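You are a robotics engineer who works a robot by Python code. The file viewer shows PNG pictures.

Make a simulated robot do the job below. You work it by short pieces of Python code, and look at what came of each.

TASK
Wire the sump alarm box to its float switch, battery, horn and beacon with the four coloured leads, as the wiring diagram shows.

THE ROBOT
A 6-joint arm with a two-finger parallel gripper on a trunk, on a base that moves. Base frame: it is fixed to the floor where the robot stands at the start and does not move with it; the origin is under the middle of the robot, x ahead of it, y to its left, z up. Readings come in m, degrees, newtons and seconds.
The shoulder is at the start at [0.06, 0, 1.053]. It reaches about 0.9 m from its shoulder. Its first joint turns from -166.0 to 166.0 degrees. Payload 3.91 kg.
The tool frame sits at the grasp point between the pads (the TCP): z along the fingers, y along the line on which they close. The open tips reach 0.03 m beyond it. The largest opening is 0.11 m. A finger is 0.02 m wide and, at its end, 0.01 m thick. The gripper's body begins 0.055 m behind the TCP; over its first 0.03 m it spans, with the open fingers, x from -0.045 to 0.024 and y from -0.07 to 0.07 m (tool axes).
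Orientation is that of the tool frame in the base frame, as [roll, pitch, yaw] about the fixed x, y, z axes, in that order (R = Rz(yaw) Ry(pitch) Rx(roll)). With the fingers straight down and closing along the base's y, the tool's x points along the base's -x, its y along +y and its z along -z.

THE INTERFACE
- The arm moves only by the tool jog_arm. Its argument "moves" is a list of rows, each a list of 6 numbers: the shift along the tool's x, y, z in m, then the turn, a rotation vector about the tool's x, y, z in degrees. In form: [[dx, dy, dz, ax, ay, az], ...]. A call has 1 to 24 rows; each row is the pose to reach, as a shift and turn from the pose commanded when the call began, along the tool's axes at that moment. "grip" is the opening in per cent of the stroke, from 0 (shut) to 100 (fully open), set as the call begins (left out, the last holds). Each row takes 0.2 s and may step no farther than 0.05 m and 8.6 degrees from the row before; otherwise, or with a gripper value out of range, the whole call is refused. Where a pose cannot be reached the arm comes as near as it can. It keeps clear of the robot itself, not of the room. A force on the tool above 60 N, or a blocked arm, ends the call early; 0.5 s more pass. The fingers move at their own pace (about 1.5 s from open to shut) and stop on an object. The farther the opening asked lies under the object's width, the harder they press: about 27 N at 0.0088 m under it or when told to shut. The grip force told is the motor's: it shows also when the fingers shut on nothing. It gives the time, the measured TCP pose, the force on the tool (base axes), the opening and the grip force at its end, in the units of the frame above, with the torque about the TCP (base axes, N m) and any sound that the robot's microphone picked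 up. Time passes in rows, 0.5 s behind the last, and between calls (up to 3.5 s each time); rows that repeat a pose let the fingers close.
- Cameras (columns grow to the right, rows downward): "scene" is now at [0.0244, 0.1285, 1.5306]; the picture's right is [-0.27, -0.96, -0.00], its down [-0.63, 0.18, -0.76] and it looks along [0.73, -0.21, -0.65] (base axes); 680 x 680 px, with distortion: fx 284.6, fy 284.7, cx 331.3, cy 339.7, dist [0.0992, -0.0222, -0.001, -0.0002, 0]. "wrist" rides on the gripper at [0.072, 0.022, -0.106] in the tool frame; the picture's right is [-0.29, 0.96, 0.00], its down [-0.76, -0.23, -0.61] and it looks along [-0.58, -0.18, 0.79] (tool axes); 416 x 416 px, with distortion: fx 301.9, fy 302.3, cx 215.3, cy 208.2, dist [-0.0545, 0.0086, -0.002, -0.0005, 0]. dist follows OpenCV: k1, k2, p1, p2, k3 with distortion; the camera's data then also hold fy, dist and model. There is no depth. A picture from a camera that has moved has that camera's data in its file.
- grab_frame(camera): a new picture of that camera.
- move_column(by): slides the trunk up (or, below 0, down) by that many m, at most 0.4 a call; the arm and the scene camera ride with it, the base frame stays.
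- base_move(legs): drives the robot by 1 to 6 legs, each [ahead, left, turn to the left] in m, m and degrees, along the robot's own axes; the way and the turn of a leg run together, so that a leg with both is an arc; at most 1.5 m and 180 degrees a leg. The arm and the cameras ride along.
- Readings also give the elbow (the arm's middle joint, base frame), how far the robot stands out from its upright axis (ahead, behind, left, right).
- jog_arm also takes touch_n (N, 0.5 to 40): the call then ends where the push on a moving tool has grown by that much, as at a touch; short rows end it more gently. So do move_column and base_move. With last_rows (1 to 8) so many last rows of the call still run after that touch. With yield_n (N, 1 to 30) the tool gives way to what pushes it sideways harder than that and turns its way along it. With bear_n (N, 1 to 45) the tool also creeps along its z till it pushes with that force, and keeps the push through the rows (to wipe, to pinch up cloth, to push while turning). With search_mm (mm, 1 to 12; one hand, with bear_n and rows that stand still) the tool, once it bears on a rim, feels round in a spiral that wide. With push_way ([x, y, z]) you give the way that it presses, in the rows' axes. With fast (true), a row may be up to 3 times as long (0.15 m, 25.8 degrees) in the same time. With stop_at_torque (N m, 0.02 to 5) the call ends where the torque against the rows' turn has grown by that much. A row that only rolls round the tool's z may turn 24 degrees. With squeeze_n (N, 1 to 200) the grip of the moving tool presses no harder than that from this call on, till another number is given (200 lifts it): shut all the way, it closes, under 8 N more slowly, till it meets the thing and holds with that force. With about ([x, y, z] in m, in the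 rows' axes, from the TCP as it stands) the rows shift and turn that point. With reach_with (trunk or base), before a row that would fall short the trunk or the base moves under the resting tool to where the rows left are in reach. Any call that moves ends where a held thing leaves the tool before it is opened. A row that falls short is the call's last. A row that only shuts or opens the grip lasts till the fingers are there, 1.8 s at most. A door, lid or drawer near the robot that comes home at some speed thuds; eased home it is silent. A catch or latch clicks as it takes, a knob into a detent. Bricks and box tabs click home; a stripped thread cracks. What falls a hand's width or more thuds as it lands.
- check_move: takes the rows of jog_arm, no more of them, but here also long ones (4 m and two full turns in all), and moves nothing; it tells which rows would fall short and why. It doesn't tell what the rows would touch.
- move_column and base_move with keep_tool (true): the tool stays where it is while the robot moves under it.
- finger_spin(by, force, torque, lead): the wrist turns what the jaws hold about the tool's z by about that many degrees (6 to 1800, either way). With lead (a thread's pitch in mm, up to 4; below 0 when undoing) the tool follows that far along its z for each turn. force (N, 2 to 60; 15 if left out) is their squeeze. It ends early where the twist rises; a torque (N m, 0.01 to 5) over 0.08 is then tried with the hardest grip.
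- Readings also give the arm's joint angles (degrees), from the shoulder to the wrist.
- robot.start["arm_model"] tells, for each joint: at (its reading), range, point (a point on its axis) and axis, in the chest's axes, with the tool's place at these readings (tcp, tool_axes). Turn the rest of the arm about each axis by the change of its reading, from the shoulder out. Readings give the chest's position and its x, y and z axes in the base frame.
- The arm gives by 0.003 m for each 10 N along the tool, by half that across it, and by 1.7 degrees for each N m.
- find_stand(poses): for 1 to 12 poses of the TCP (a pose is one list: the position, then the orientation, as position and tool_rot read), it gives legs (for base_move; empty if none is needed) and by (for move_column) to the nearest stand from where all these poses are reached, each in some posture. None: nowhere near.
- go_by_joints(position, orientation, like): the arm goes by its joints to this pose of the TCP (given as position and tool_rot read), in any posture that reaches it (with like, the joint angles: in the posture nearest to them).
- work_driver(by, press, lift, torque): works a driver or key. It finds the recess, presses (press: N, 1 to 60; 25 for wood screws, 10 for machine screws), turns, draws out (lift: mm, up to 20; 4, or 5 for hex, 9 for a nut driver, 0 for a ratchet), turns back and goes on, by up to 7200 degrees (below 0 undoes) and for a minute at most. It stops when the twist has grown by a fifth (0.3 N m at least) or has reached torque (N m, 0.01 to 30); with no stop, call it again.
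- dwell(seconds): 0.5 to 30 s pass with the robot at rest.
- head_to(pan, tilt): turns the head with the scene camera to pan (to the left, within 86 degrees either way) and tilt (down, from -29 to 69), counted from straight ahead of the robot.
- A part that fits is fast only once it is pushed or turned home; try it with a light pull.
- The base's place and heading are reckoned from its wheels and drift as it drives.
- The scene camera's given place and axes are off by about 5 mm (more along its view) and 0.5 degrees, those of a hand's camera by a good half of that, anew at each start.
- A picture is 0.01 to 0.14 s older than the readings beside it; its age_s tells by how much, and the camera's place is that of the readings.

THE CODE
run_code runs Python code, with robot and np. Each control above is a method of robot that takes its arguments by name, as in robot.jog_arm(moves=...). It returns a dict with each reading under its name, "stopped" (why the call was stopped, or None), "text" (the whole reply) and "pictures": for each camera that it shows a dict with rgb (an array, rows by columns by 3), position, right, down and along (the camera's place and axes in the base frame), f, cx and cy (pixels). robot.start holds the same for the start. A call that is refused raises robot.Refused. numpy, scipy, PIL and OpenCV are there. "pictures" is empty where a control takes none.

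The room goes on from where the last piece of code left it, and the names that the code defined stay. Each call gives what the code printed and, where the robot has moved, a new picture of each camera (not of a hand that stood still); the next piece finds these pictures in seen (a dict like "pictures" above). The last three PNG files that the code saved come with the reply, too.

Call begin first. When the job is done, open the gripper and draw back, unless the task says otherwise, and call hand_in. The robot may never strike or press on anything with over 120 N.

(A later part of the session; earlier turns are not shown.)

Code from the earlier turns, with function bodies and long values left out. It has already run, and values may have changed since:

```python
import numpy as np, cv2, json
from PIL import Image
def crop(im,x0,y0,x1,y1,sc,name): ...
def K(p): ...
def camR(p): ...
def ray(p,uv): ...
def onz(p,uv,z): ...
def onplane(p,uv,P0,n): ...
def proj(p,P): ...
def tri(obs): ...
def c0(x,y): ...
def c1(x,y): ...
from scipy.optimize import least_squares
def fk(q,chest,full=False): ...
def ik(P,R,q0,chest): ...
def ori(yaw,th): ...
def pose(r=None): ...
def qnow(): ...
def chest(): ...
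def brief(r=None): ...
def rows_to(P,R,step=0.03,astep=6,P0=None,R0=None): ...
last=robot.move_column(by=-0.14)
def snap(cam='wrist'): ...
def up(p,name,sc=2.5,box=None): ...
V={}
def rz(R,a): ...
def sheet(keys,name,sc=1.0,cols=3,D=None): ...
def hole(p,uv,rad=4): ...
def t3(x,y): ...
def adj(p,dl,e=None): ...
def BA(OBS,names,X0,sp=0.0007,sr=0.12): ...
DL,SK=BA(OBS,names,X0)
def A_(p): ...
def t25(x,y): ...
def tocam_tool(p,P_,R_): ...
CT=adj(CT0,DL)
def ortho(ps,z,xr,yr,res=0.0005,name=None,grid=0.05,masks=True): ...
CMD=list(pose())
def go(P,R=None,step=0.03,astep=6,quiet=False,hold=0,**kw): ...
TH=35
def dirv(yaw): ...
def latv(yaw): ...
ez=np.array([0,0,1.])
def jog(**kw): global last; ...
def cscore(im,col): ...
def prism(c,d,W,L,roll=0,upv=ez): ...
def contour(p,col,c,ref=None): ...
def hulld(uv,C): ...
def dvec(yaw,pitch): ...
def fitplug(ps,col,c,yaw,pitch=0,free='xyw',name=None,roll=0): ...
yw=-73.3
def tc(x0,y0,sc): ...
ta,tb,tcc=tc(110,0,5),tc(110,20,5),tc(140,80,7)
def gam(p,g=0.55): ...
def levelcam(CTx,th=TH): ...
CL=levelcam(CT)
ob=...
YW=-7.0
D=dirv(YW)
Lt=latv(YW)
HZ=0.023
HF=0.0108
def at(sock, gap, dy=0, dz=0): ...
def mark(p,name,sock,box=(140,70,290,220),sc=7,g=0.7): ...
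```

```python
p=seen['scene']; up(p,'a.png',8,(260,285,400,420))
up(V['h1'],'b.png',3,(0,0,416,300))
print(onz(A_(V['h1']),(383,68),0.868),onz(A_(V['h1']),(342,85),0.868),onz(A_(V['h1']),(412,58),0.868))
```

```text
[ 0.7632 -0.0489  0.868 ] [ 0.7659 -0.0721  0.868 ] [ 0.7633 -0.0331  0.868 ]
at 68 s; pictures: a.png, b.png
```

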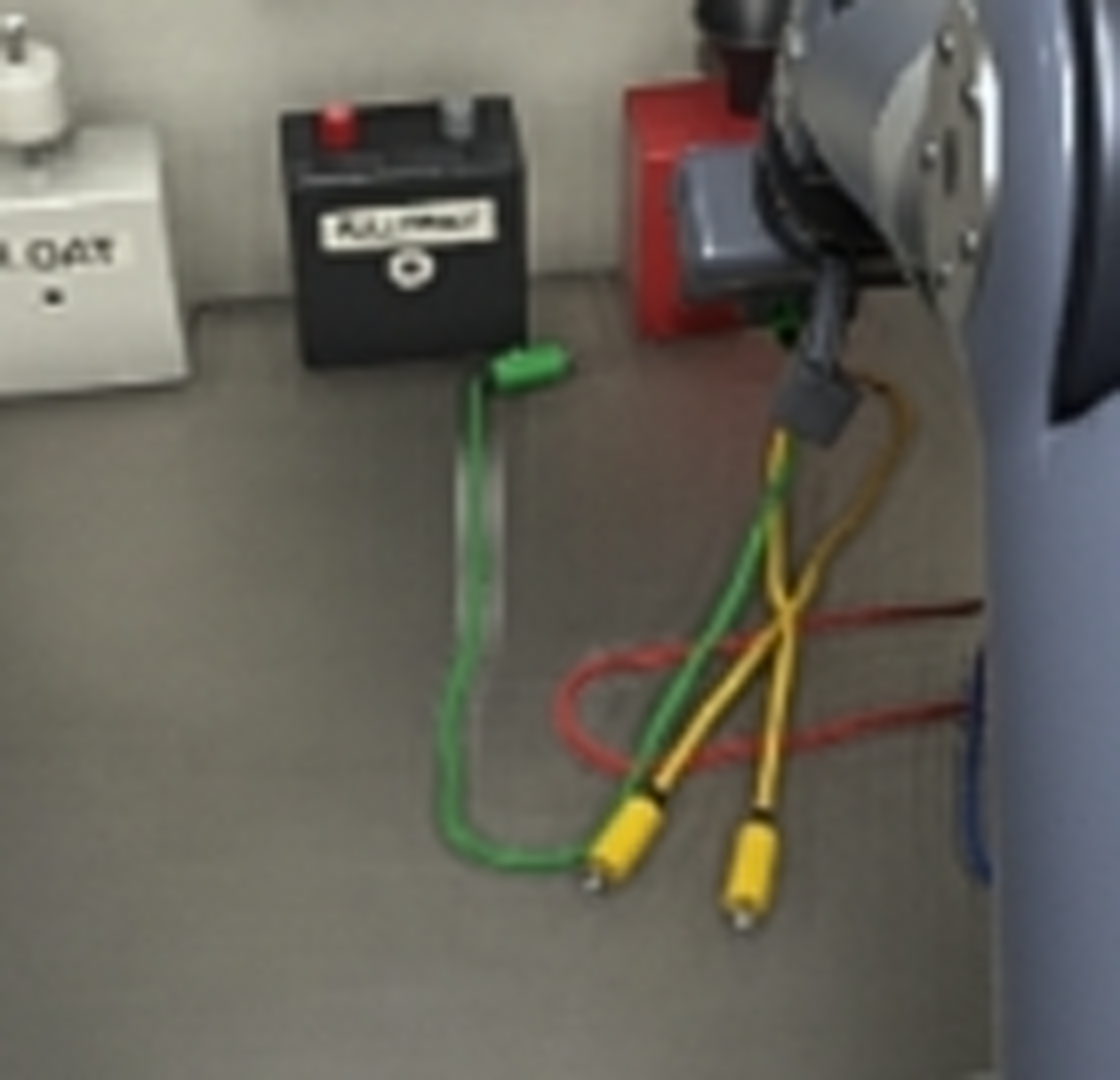

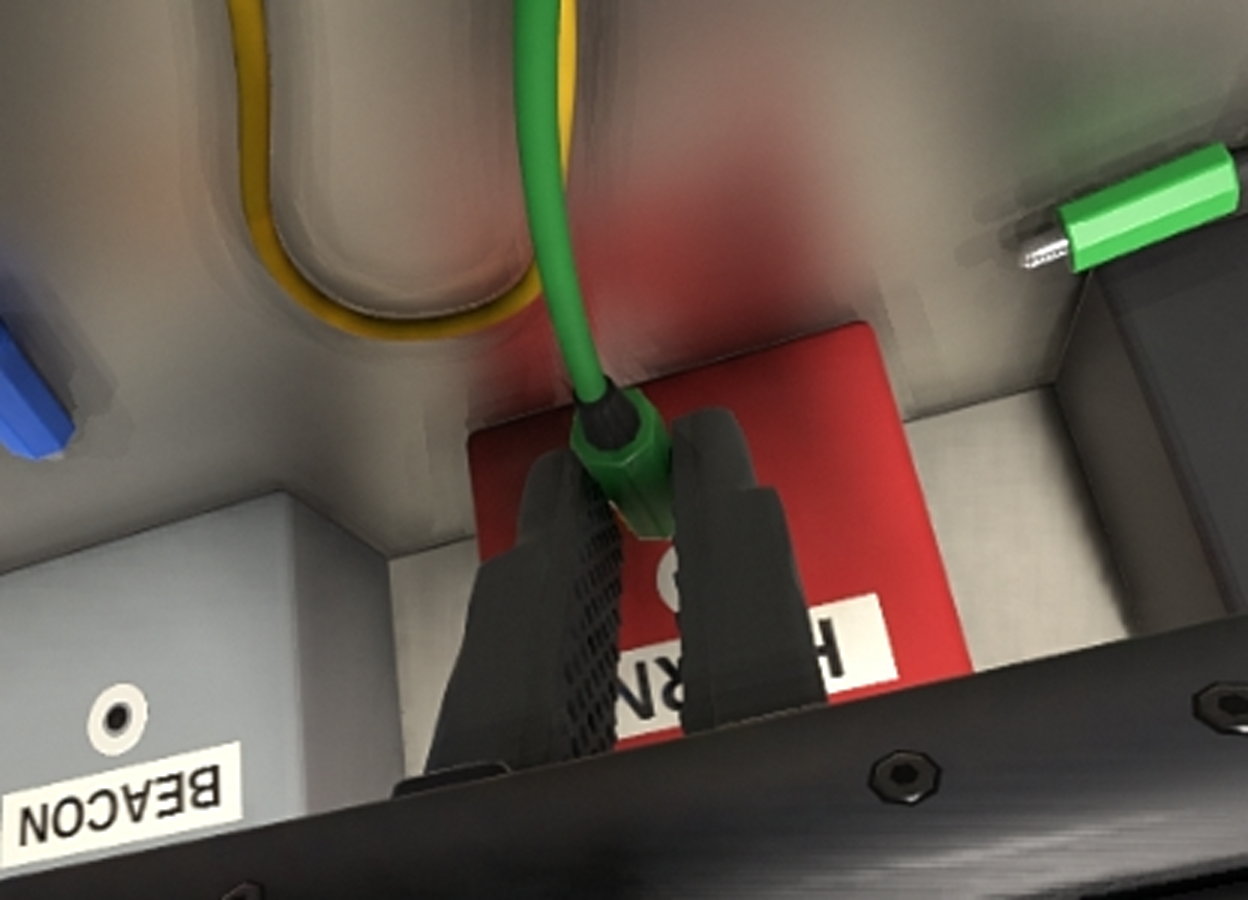

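```python
def rep(sock):
    P,R=pose(); e=P-at(sock,0); F=np.array(last.get('mean force',last['force']))
    print('   gap %.1f lat %.1f up %.1f | F fwd %.1f lat %.1f up %.1f'%(-e@D*1e3,e@Lt*1e3,e[2]*1e3,F@D,F@Lt,F[2]),'| w',last['grip_width'],[l for l in last['text'].split('\n') if any(k in l.lower() for k in('sound','click','heard','search','sank','snap','felt','touch'))])
go(at('horn',0.016,dz=0.0005),ori(YW,TH),step=0.005); rep('horn')
V['h2']=snap()
go(at('horn',0.0,dz=0.0005),ori(YW,TH),step=0.0008,touch_n=4); rep('horn'); print(last['text'])
V['h3']=snap()
mark(V['h2'],'a.png','horn');mark(V['h3'],'b.png','horn')
```

```text
t 69.6 P [ 0.7266 -0.1466  0.9353] yaw -7.2 tilt 35.3 yz -0.001 F [0.3, -0.2, -0.2] T [-0.04, -0.02, 0.01] w 0.0127 27.3 q [ 13.5  51.   60.9   6.7  33.1 -10.8] stop None
   gap 18.6 lat 0.3 up 0.3 | F fwd 0.3 lat -0.2 up -0.2 | w 0.0127 []
t 73.4 P [ 0.7394 -0.1506  0.9366] yaw -7.0 tilt 34.7 yz -0.003 F [-1.7, -3.3, 0.1] T [-0.09, 0.08, -0.08] w 0.0127 26.8 q [ 13.5  52.8  57.1   6.3  35.6 -10.6] stop stopped in row 15: the force on the tool changed by as much as was asked; the commanded pose now lies on the row's line, as far along as the tool got
   gap 5.4 lat -2.1 up 1.6 | F fwd -1.3 lat -3.5 up 0.1 | w 0.0127 []
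time: 73.4
position: [0.7394, -0.1506, 0.9366]
tool_rot: [-179.8, 34.7, 173.1]
force: [-1.7, -3.3, 0.1]
wrist_torque: [-0.09, 0.08, -0.08]
grip_width: 0.0127
grip_force: 26.8
joint angles: [13.5, 52.8, 0.0, 57.1, 6.3, 35.6, -10.6]
elbow: [0.3223, -0.0646, 1.2503]
joints allow a turn about the tool's z of: [180.0, -160.0]
trunk travel left (down, up): [-0.445, 0.145]
robot x, y, heading: [-0.0009, 0.0008, -0.1]
stands out: [0.765, 0.296, 0.296, 0.296]
chest position: [0.0015, 0.0012, 1.0041]
chest axes: [[1.0, -0.0001, -0.0011], [0.0001, 1.0, 0.0001], [0.0011, -0.0001, 1.0]]
head pan, tilt: [-15.9, 40.6]
stopped in row 15: the force on the tool changed by as much as was asked; the commanded pose now lies on the row's line, as far along as the tool got
at 73 s; pictures: scene, wrist, a.png, b.png
```

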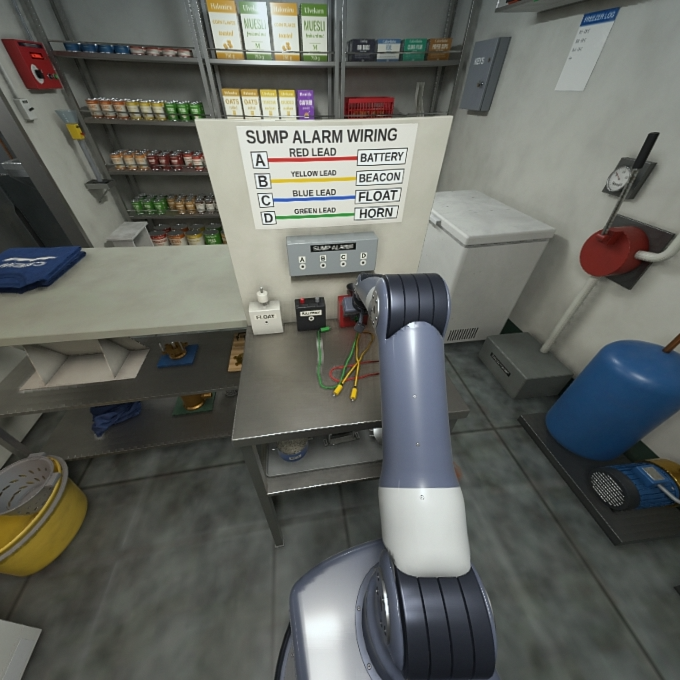

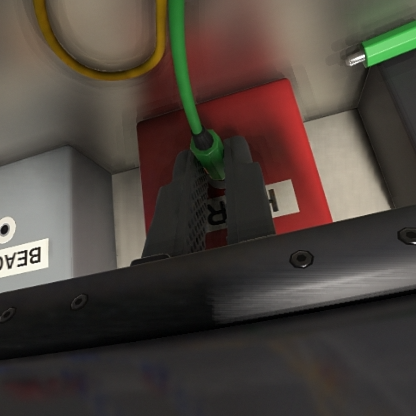

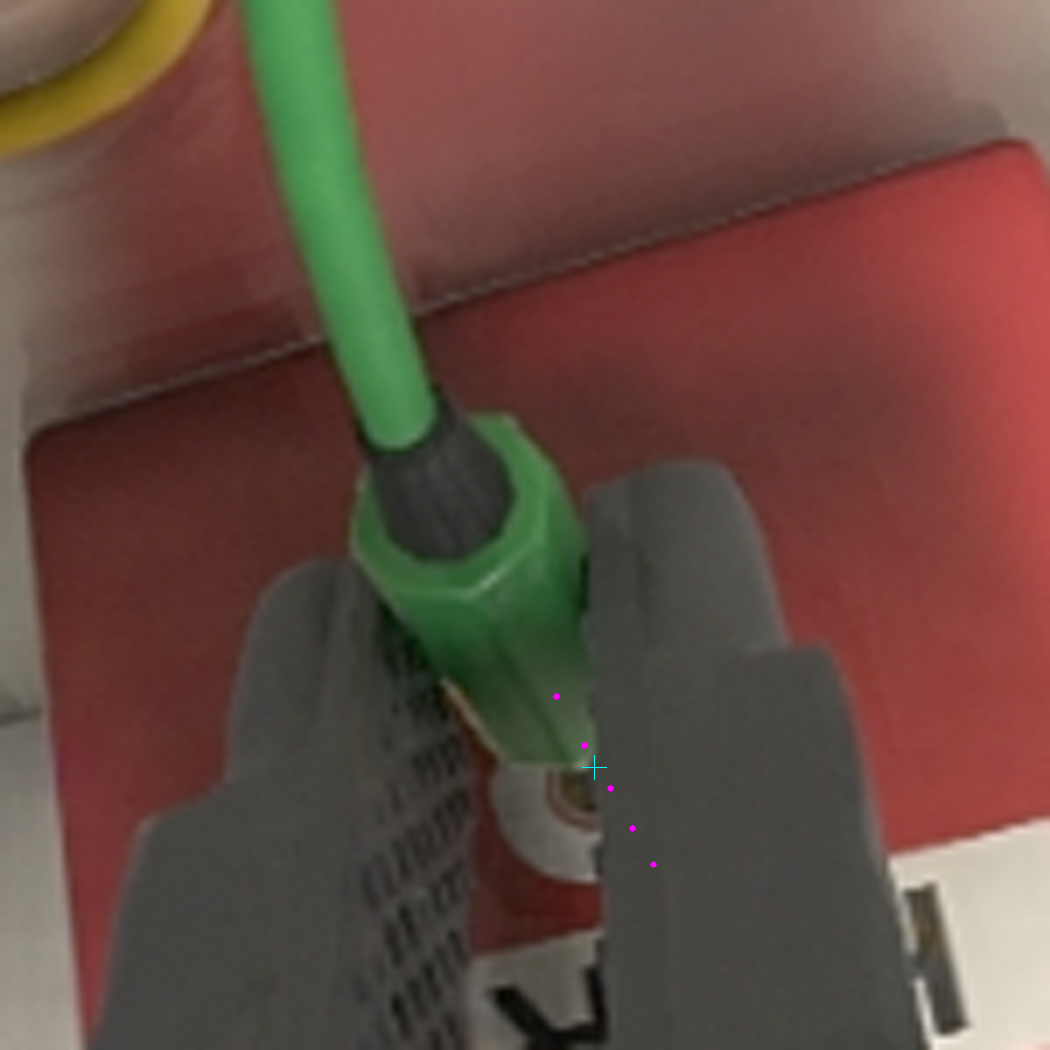

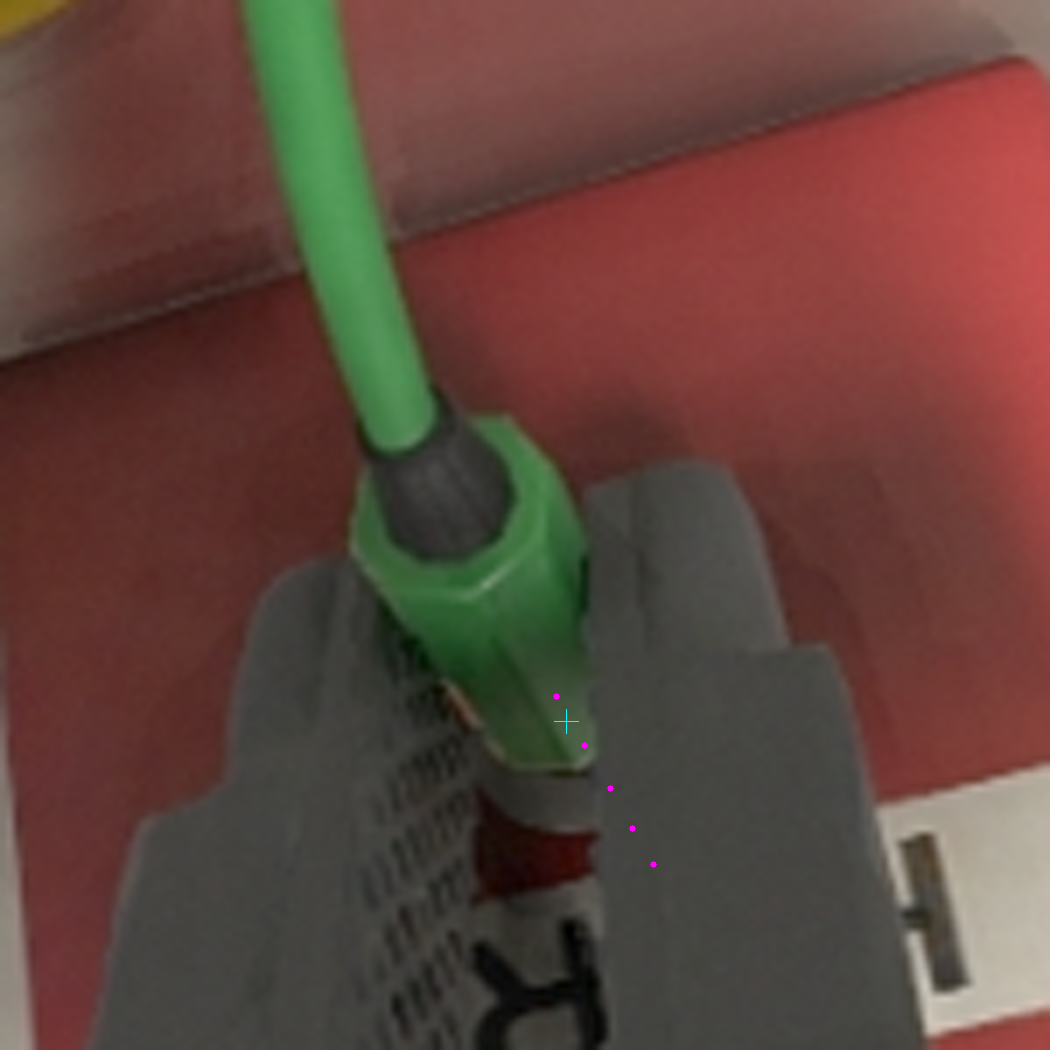

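```python
BLEND=0
def rel(fw=0,lat=0,upw=0,n=1,hold=0,**kw):
    v=CMD[1].T@(D*fw+Lt*lat+ez*upw)
    rows=[list(np.r_[v*(i+1)/n,0,0,0]) for i in range(n)]
    return jog(moves=rows+[rows[-1]]*hold,**kw)
rel(0,-0.0006,0,hold=3); rep('horn')
for i in range(5):
    rel(0.0015,0,0,n=2,hold=3); rep('horn'); print(last['stopped'])
    if np.array(last['mean force'])@D<-14: break
V['h4']=snap(); mark(V['h4'],'a.png','horn')
```

```text
gap 5.5 lat -2.1 up 1.5 | F fwd -1.0 lat -3.1 up 1.0 | w 0.0127 []
   gap 5.4 lat -2.1 up 1.6 | F fwd -3.1 lat -2.5 up 1.1 | w 0.0127 []
None
   gap 4.9 lat -2.1 up 1.7 | F fwd -5.7 lat -2.3 up 0.9 | w 0.0127 []
None
   gap 2.9 lat -0.4 up 2.0 | F fwd -7.4 lat -2.0 up 1.4 | w 0.0127 []
None
   gap 3.4 lat -0.2 up 1.2 | F fwd -9.2 lat -1.6 up 1.6 | w 0.0127 []
None
   gap 2.9 lat -1.1 up 1.9 | F fwd -11.2 lat -1.3 up 2.4 | w 0.0127 []
None
at 80 s; pictures: scene, wrist, a.png
```

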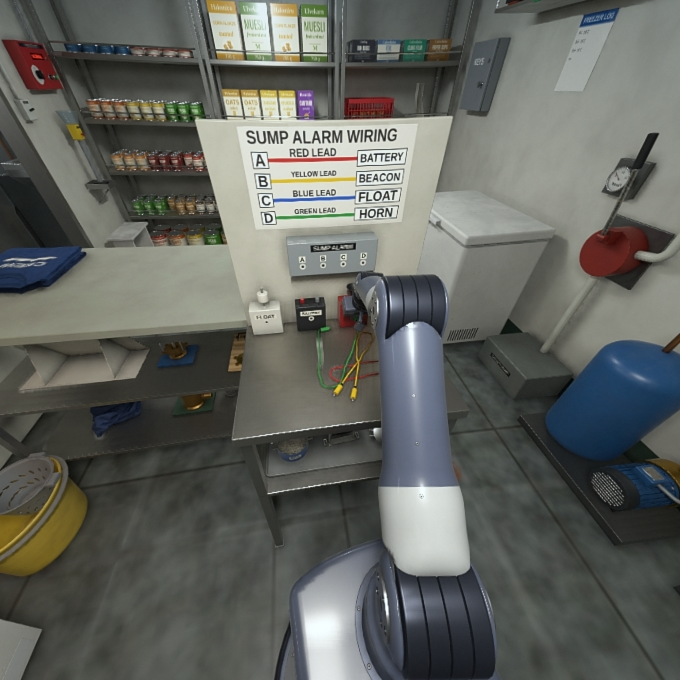

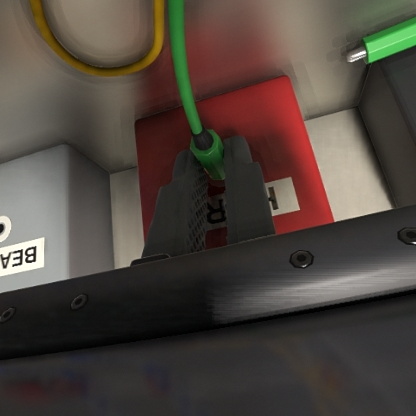

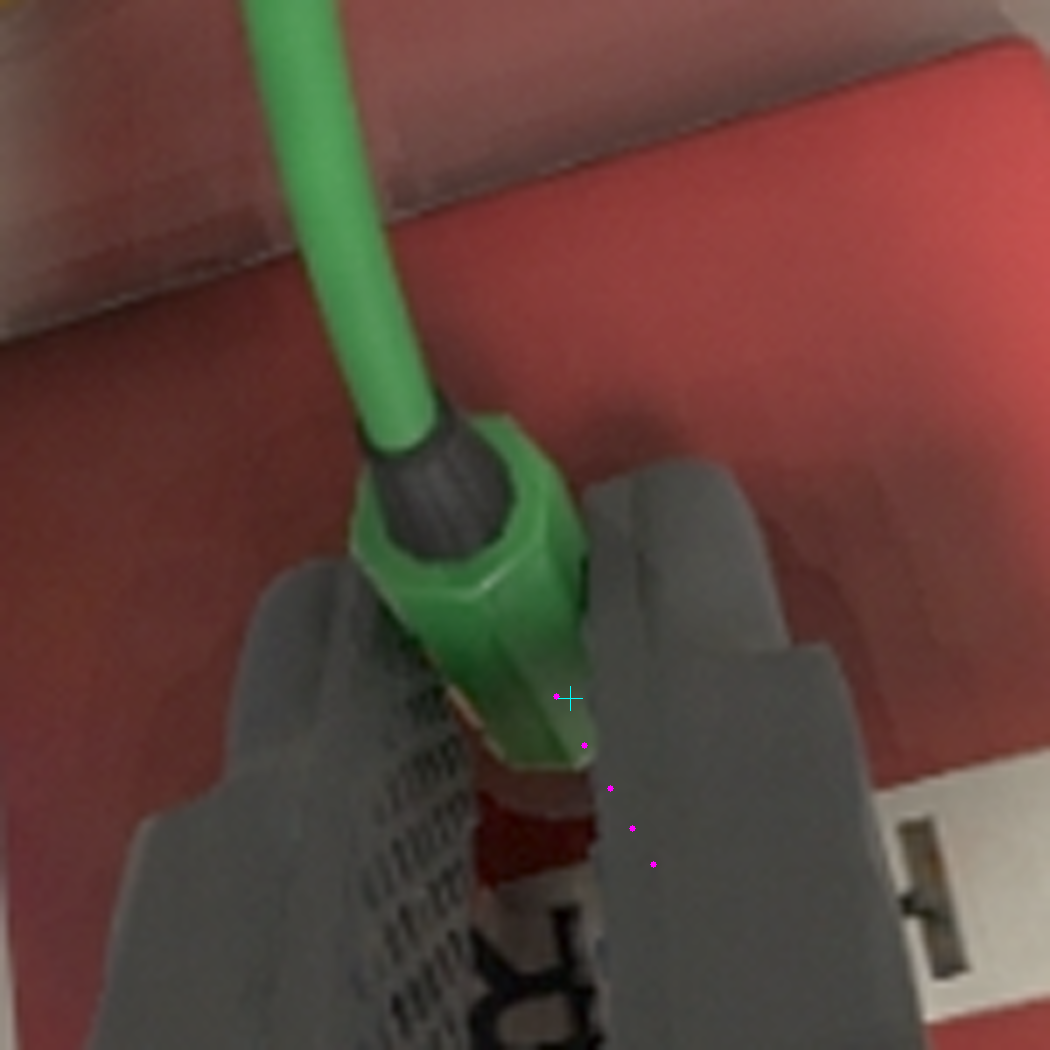

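```python
def shift(p0,p1,box):
    a=cv2.cvtColor(p0['rgb'],cv2.COLOR_RGB2GRAY).astype('f4');b=cv2.cvtColor(p1['rgb'],cv2.COLOR_RGB2GRAY).astype('f4')
    t=cv2.resize(a[box[1]:box[3],box[0]:box[2]],None,fx=8,fy=8,interpolation=cv2.INTER_CUBIC);m=10
    w=cv2.resize(b[box[1]-m:box[3]+m,box[0]-m:box[2]+m],None,fx=8,fy=8,interpolation=cv2.INTER_CUBIC)
    r=cv2.matchTemplate(w,t,cv2.TM_CCOEFF_NORMED);j=np.unravel_index(r.argmax(),r.shape);return np.array([j[1],j[0]])/8-m
print(shift(V['h3'],V['h4'],(274,178,305,216)))
for i in range(5):
    rel(0.0015,0,0,n=2,hold=3); rep('horn'); p=snap(); print(last['stopped'],shift(V['h4'],p,(274,172,305,216)))
    if np.array(last['mean force'])@D<-20: break
V['h5']=p; mark(V['h5'],'a.png','horn'); print(last['text'])
```

```text
[ 0.25 -2.  ]
   gap -0.4 lat -0.3 up 2.4 | F fwd -9.0 lat -2.6 up 1.7 | w 0.0127 ['heard: snap']
None [ 0.    -1.625]
   gap -2.3 lat -0.8 up 0.4 | F fwd -9.8 lat -1.4 up 0.1 | w 0.0127 []
None [ 0.    -2.375]
   gap -2.3 lat -0.8 up 0.4 | F fwd -13.0 lat -1.4 up 1.8 | w 0.0127 []
None [ 0.    -2.375]
   gap -2.4 lat -0.8 up 0.5 | F fwd -15.5 lat -0.7 up 2.0 | w 0.0127 []
None [ 0.125 -2.375]
   gap -2.5 lat -0.9 up 0.5 | F fwd -17.5 lat -0.1 up 1.9 | w 0.0127 []
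None [ 0.125 -2.5  ]
time: 85.3
position: [0.7473, -0.1504, 0.9355]
tool_rot: [180.0, 33.9, 173.3]
force: [-18.1, 1.8, 1.4]
mean force: [-17.38, 2.08, 1.89]
wrist_torque: [0.01, 0.29, -0.01]
grip_width: 0.0127
grip_force: 27.1
joint angles: [13.5, 54.6, 0.0, 53.6, 6.1, 38.2, -10.4]
elbow: [0.3307, -0.0646, 1.242]
joints allow a turn about the tool's z of: [180.0, -160.0]
trunk travel left (down, up): [-0.445, 0.145]
robot x, y, heading: [-0.001, 0.0008, -0.1]
stands out: [0.772, 0.296, 0.296, 0.296]
chest position: [0.0, -0.0005, 1.0046]
chest axes: [[1.0, 0.0, 0.0004], [0.0, 1.0, -0.0003], [-0.0004, 0.0003, 1.0]]
head pan, tilt: [-15.9, 40.6]
at 85 s; pictures: scene, wrist, a.png
```

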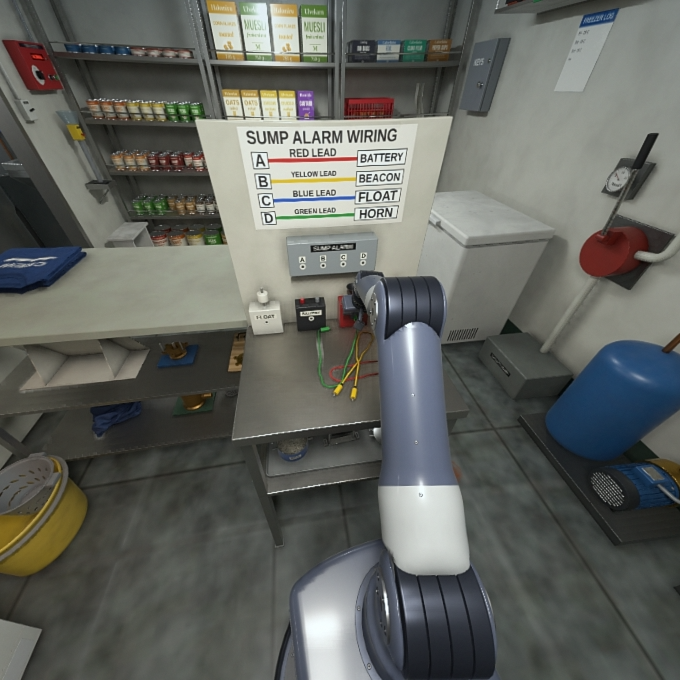

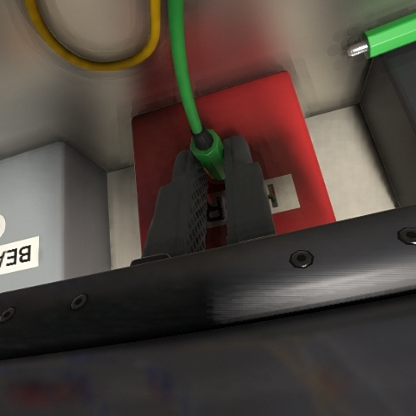

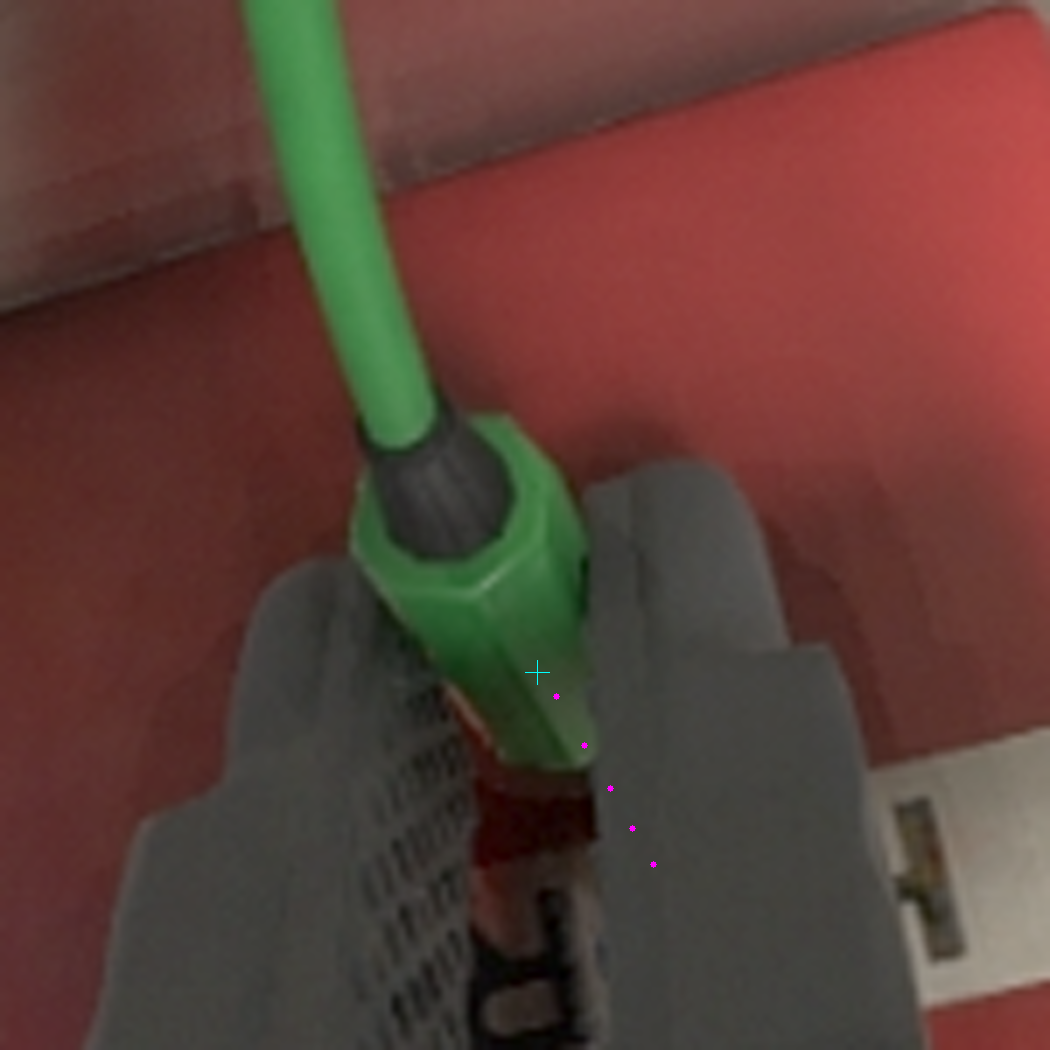

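```python
rel(-0.007,0,0,n=3,hold=3); rep('horn')
for i in range(5):
    F=np.array(last['mean force'])@D
    if F>2.0: break
    rel(-0.0012,0,0,n=1,hold=4); rep('horn'); p=snap(); print(shift(V['h4'],p,(274,172,305,216)))
F=np.array(last['mean force'])
rel(F@D/1800,0,0,hold=3); rep('horn')
```

```text
gap -2.1 lat -0.8 up 0.1 | F fwd -3.4 lat -1.9 up 1.4 | w 0.0127 []
   gap -2.0 lat -0.9 up 0.0 | F fwd 0.1 lat -1.7 up 2.1 | w 0.0127 []
[ 0.125 -2.   ]
   gap 0.4 lat -0.9 up 0.3 | F fwd 5.4 lat -1.6 up 1.7 | w 0.0127 []
[ 0.125 -1.875]
   gap 0.3 lat -1.0 up 0.5 | F fwd -1.5 lat -1.6 up 2.9 | w 0.0127 []
at 90 s; pictures: scene, wrist
```

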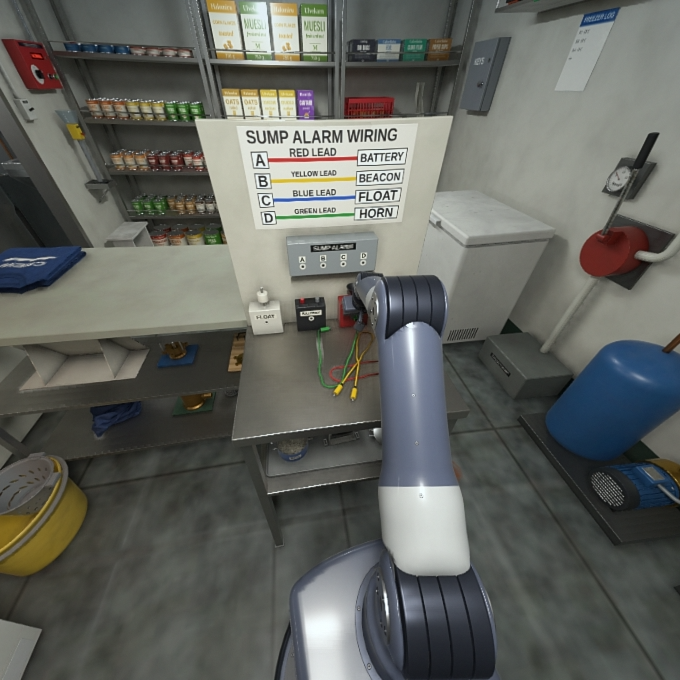

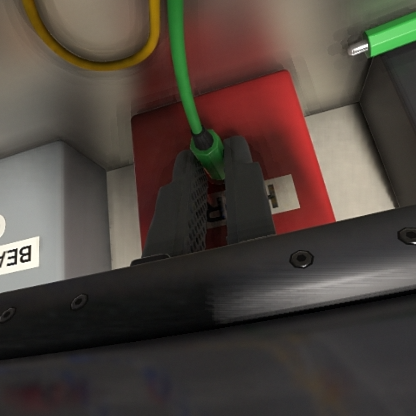

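```python
jog(moves=[[0]*6]*3,grip=28); brief()
BLEND=0.3; CMD[0],CMD[1]=pose()
go(CMD[0]-D*0.025+ez*0.045,ori(YW,TH),step=0.01)
V['h6']=snap()
go((0.66,-0.08,1.07),ori(YW,10)); V['u1']=snap()
go((0.55,-0.06,1.08),ori(YW,0)); V['u2']=snap()
go((0.52,-0.22,1.08),ori(YW,0)); V['u3']=snap()
up(V['h6'],'b.png',3,(0,0,416,290))
ortho([A_(V[k]) for k in('u1','u2','u3')],0.866,(0.38,0.84),(-0.40,0.2),name='a.png');
up(V['u2'],'c.png',3,(0,0,416,290))
```

```text
t 90.9 P [ 0.7462 -0.1492  0.9337] yaw -6.7 tilt 34.7 yz 0.000 F [-1.5, 1.6, 0.6] T [0.03, 0.05, 0.0] w 0.0305 0.1 q [ 13.4  54.2  54.9   6.4  36.5 -10.7] stop None
t 92.5 P [ 0.7219 -0.1441  0.9806] yaw -7.1 tilt 35.4 yz -0.001 F [0.1, -1.1, 0.0] T [0.0, 0.0, -0.01] w 0.0307 0.3 q [13.5 47.  59.9  5.6 38.1 -9.6] stop None
t 94.1 P [ 0.66   -0.079   1.0711] yaw -7.4 tilt 10.2 yz -0.002 F [-1.0, -0.1, -0.6] T [-0.01, 0.04, 0.0] w 0.0307 0.1 q [ 7.6 44.  43.1  0.  82.6 -0.2] stop None
t 95.9 P [ 0.5486 -0.0607  1.0798] yaw -6.9 tilt -0.1 yz 0.002 F [-1.0, -0.6, 0.5] T [0.0, 0.03, -0.05] w 0.0307 0.1 q [ 7.2 30.5 62.7  0.1 86.9 -0.2] stop None
t 98.2 P [ 0.5196 -0.2208  1.0811] yaw -6.9 tilt -0.1 yz 0.002 F [-0.4, -0.3, 0.0] T [0.0, -0.02, -0.01] w 0.0307 0.1 q [ 25.7  33.2  58.3   0.1  88.5 -18.8] stop None
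at 98 s; pictures: scene, wrist, b.png, a.png, c.png
```

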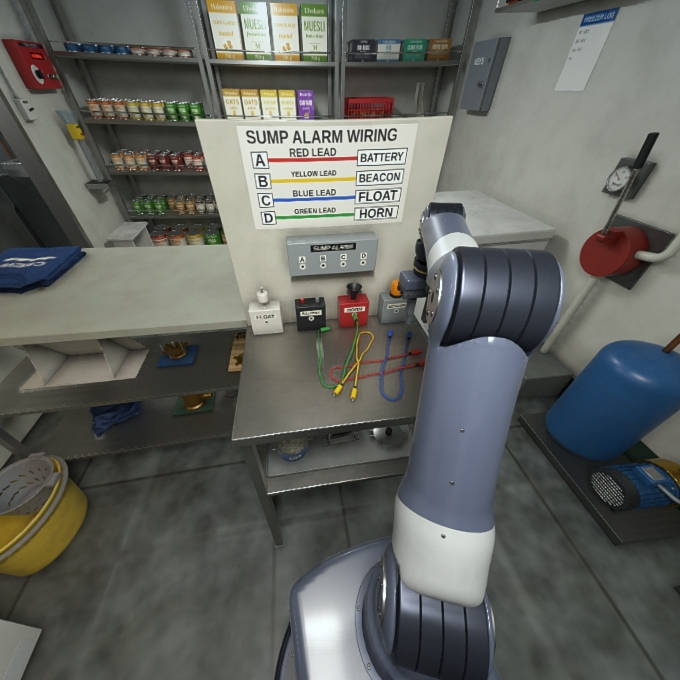

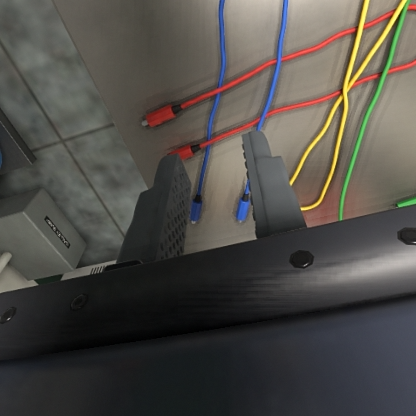

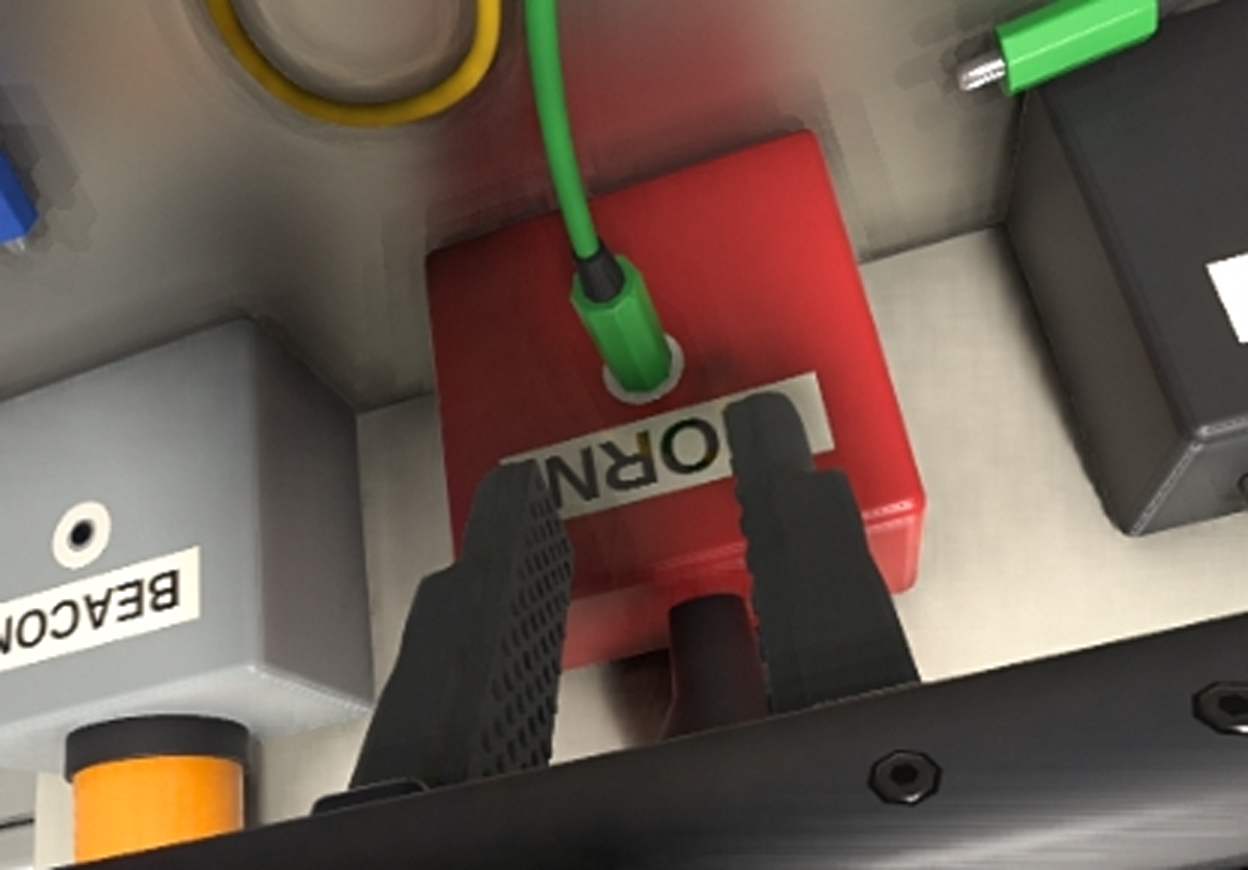

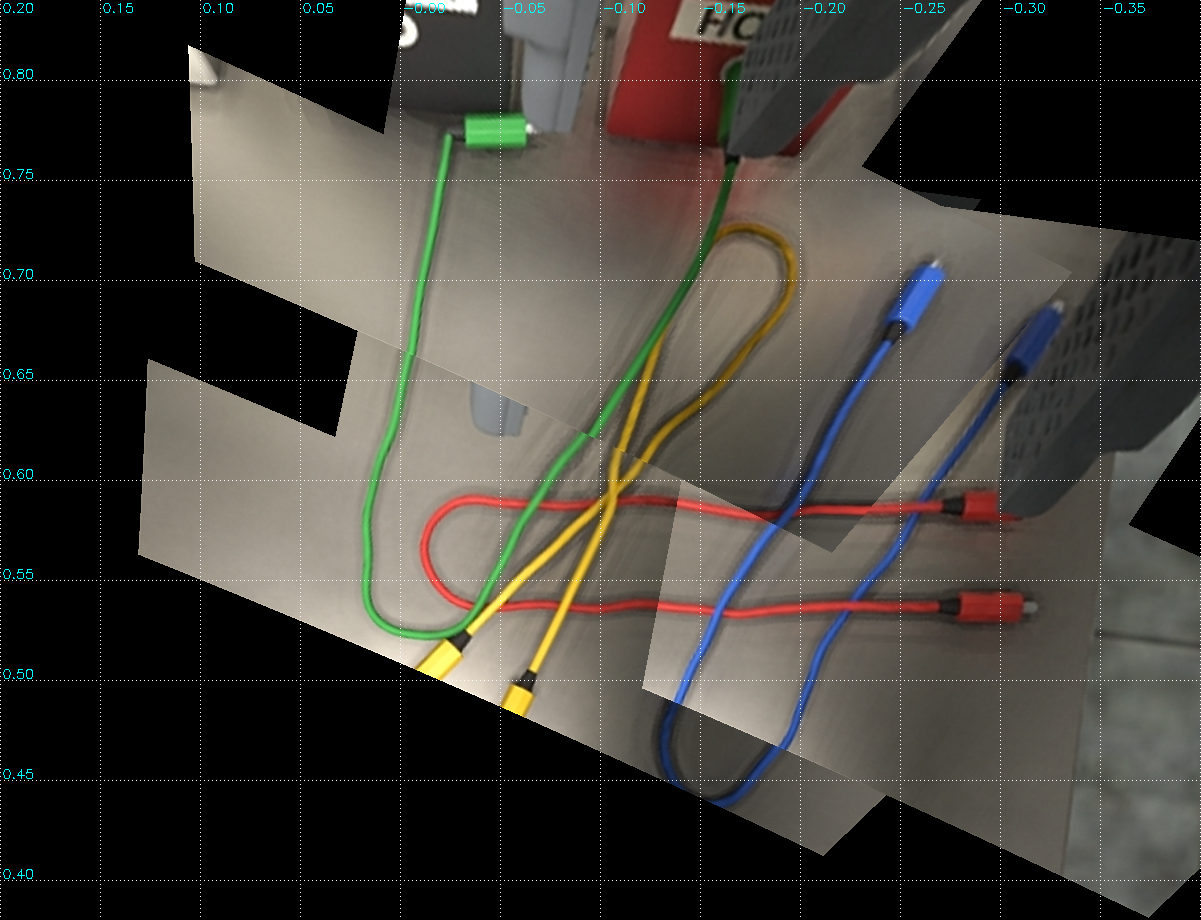

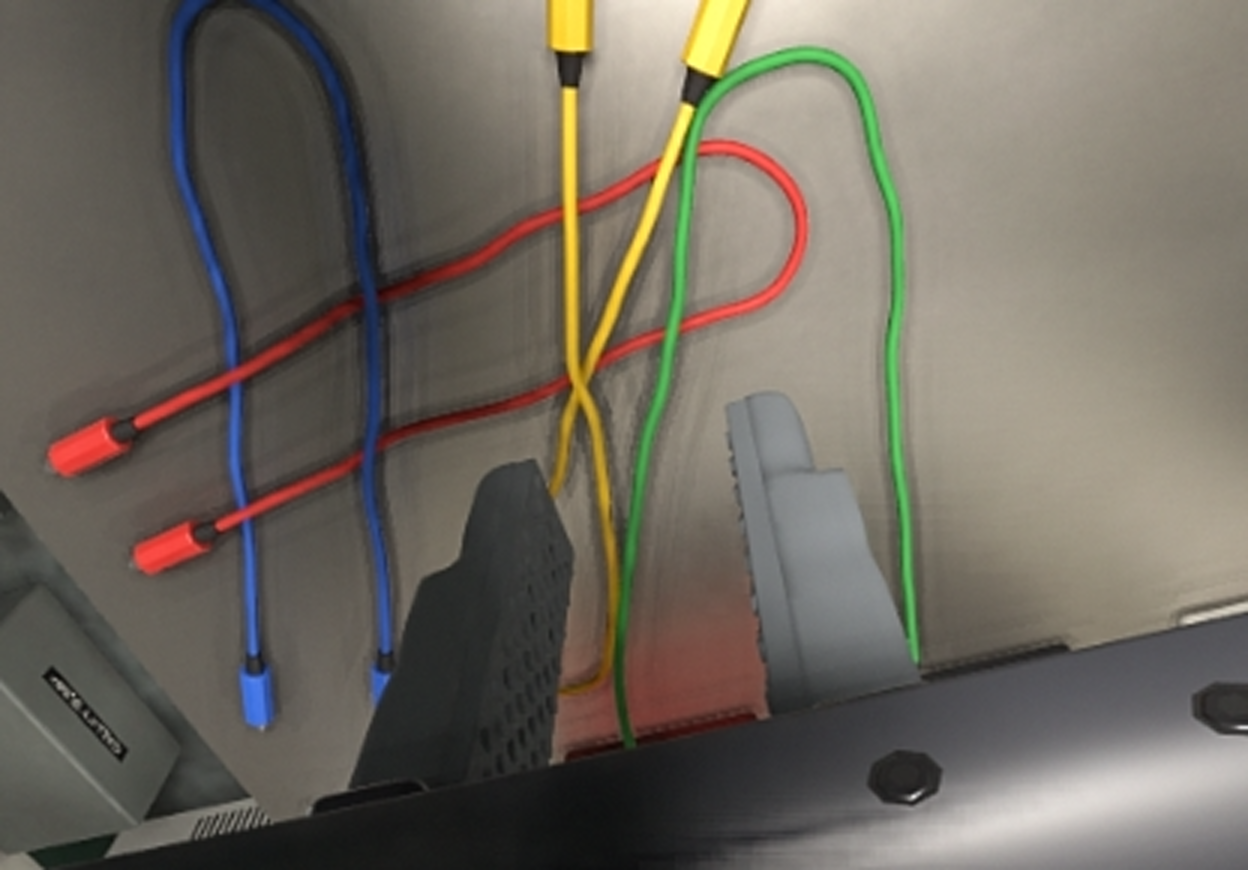

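```python
go((0.58,-0.20,0.96),ori(-7,20),grip=100); V['x1']=snap()
go((0.56,-0.05,0.96),ori(-7,20)); V['x2']=snap()
go((0.53,-0.02,0.99),ori(-7,0)); V['x3']=snap()
up(V['x1'],'a.png',3.5,(0,0,416,270));up(V['x2'],'b.png',3.5,(0,0,416,270));up(V['x3'],'c.png',3.5,(0,0,416,270))
```

```text
t 99.7 P [ 0.5804 -0.2007  0.9591] yaw -6.8 tilt 19.9 yz -0.002 F [0.5, -0.4, 0.7] T [0.03, 0.0, -0.02] w 0.1099 0.1 q [ 23.   36.7  76.9   7.2  47.3 -20.1] stop None
t 101.4 P [ 0.5628 -0.0498  0.96  ] yaw -7.0 tilt 20.1 yz 0.003 F [-1.0, -0.9, 0.8] T [0.01, -0.02, 0.01] w 0.1099 0.0 q [ 5.5 29.2 88.9 -0.6 41.8  2. ] stop None
t 103.1 P [ 0.5292 -0.0203  0.9904] yaw -6.9 tilt 0.2 yz 0.000 F [-0.1, -0.5, 0.7] T [0.01, 0.0, -0.04] w 0.1099 0.0 q [ 2.5 30.9 78.   0.  70.9  4.5] stop None
at 103 s; pictures: scene, wrist, a.png, b.png, c.png
```

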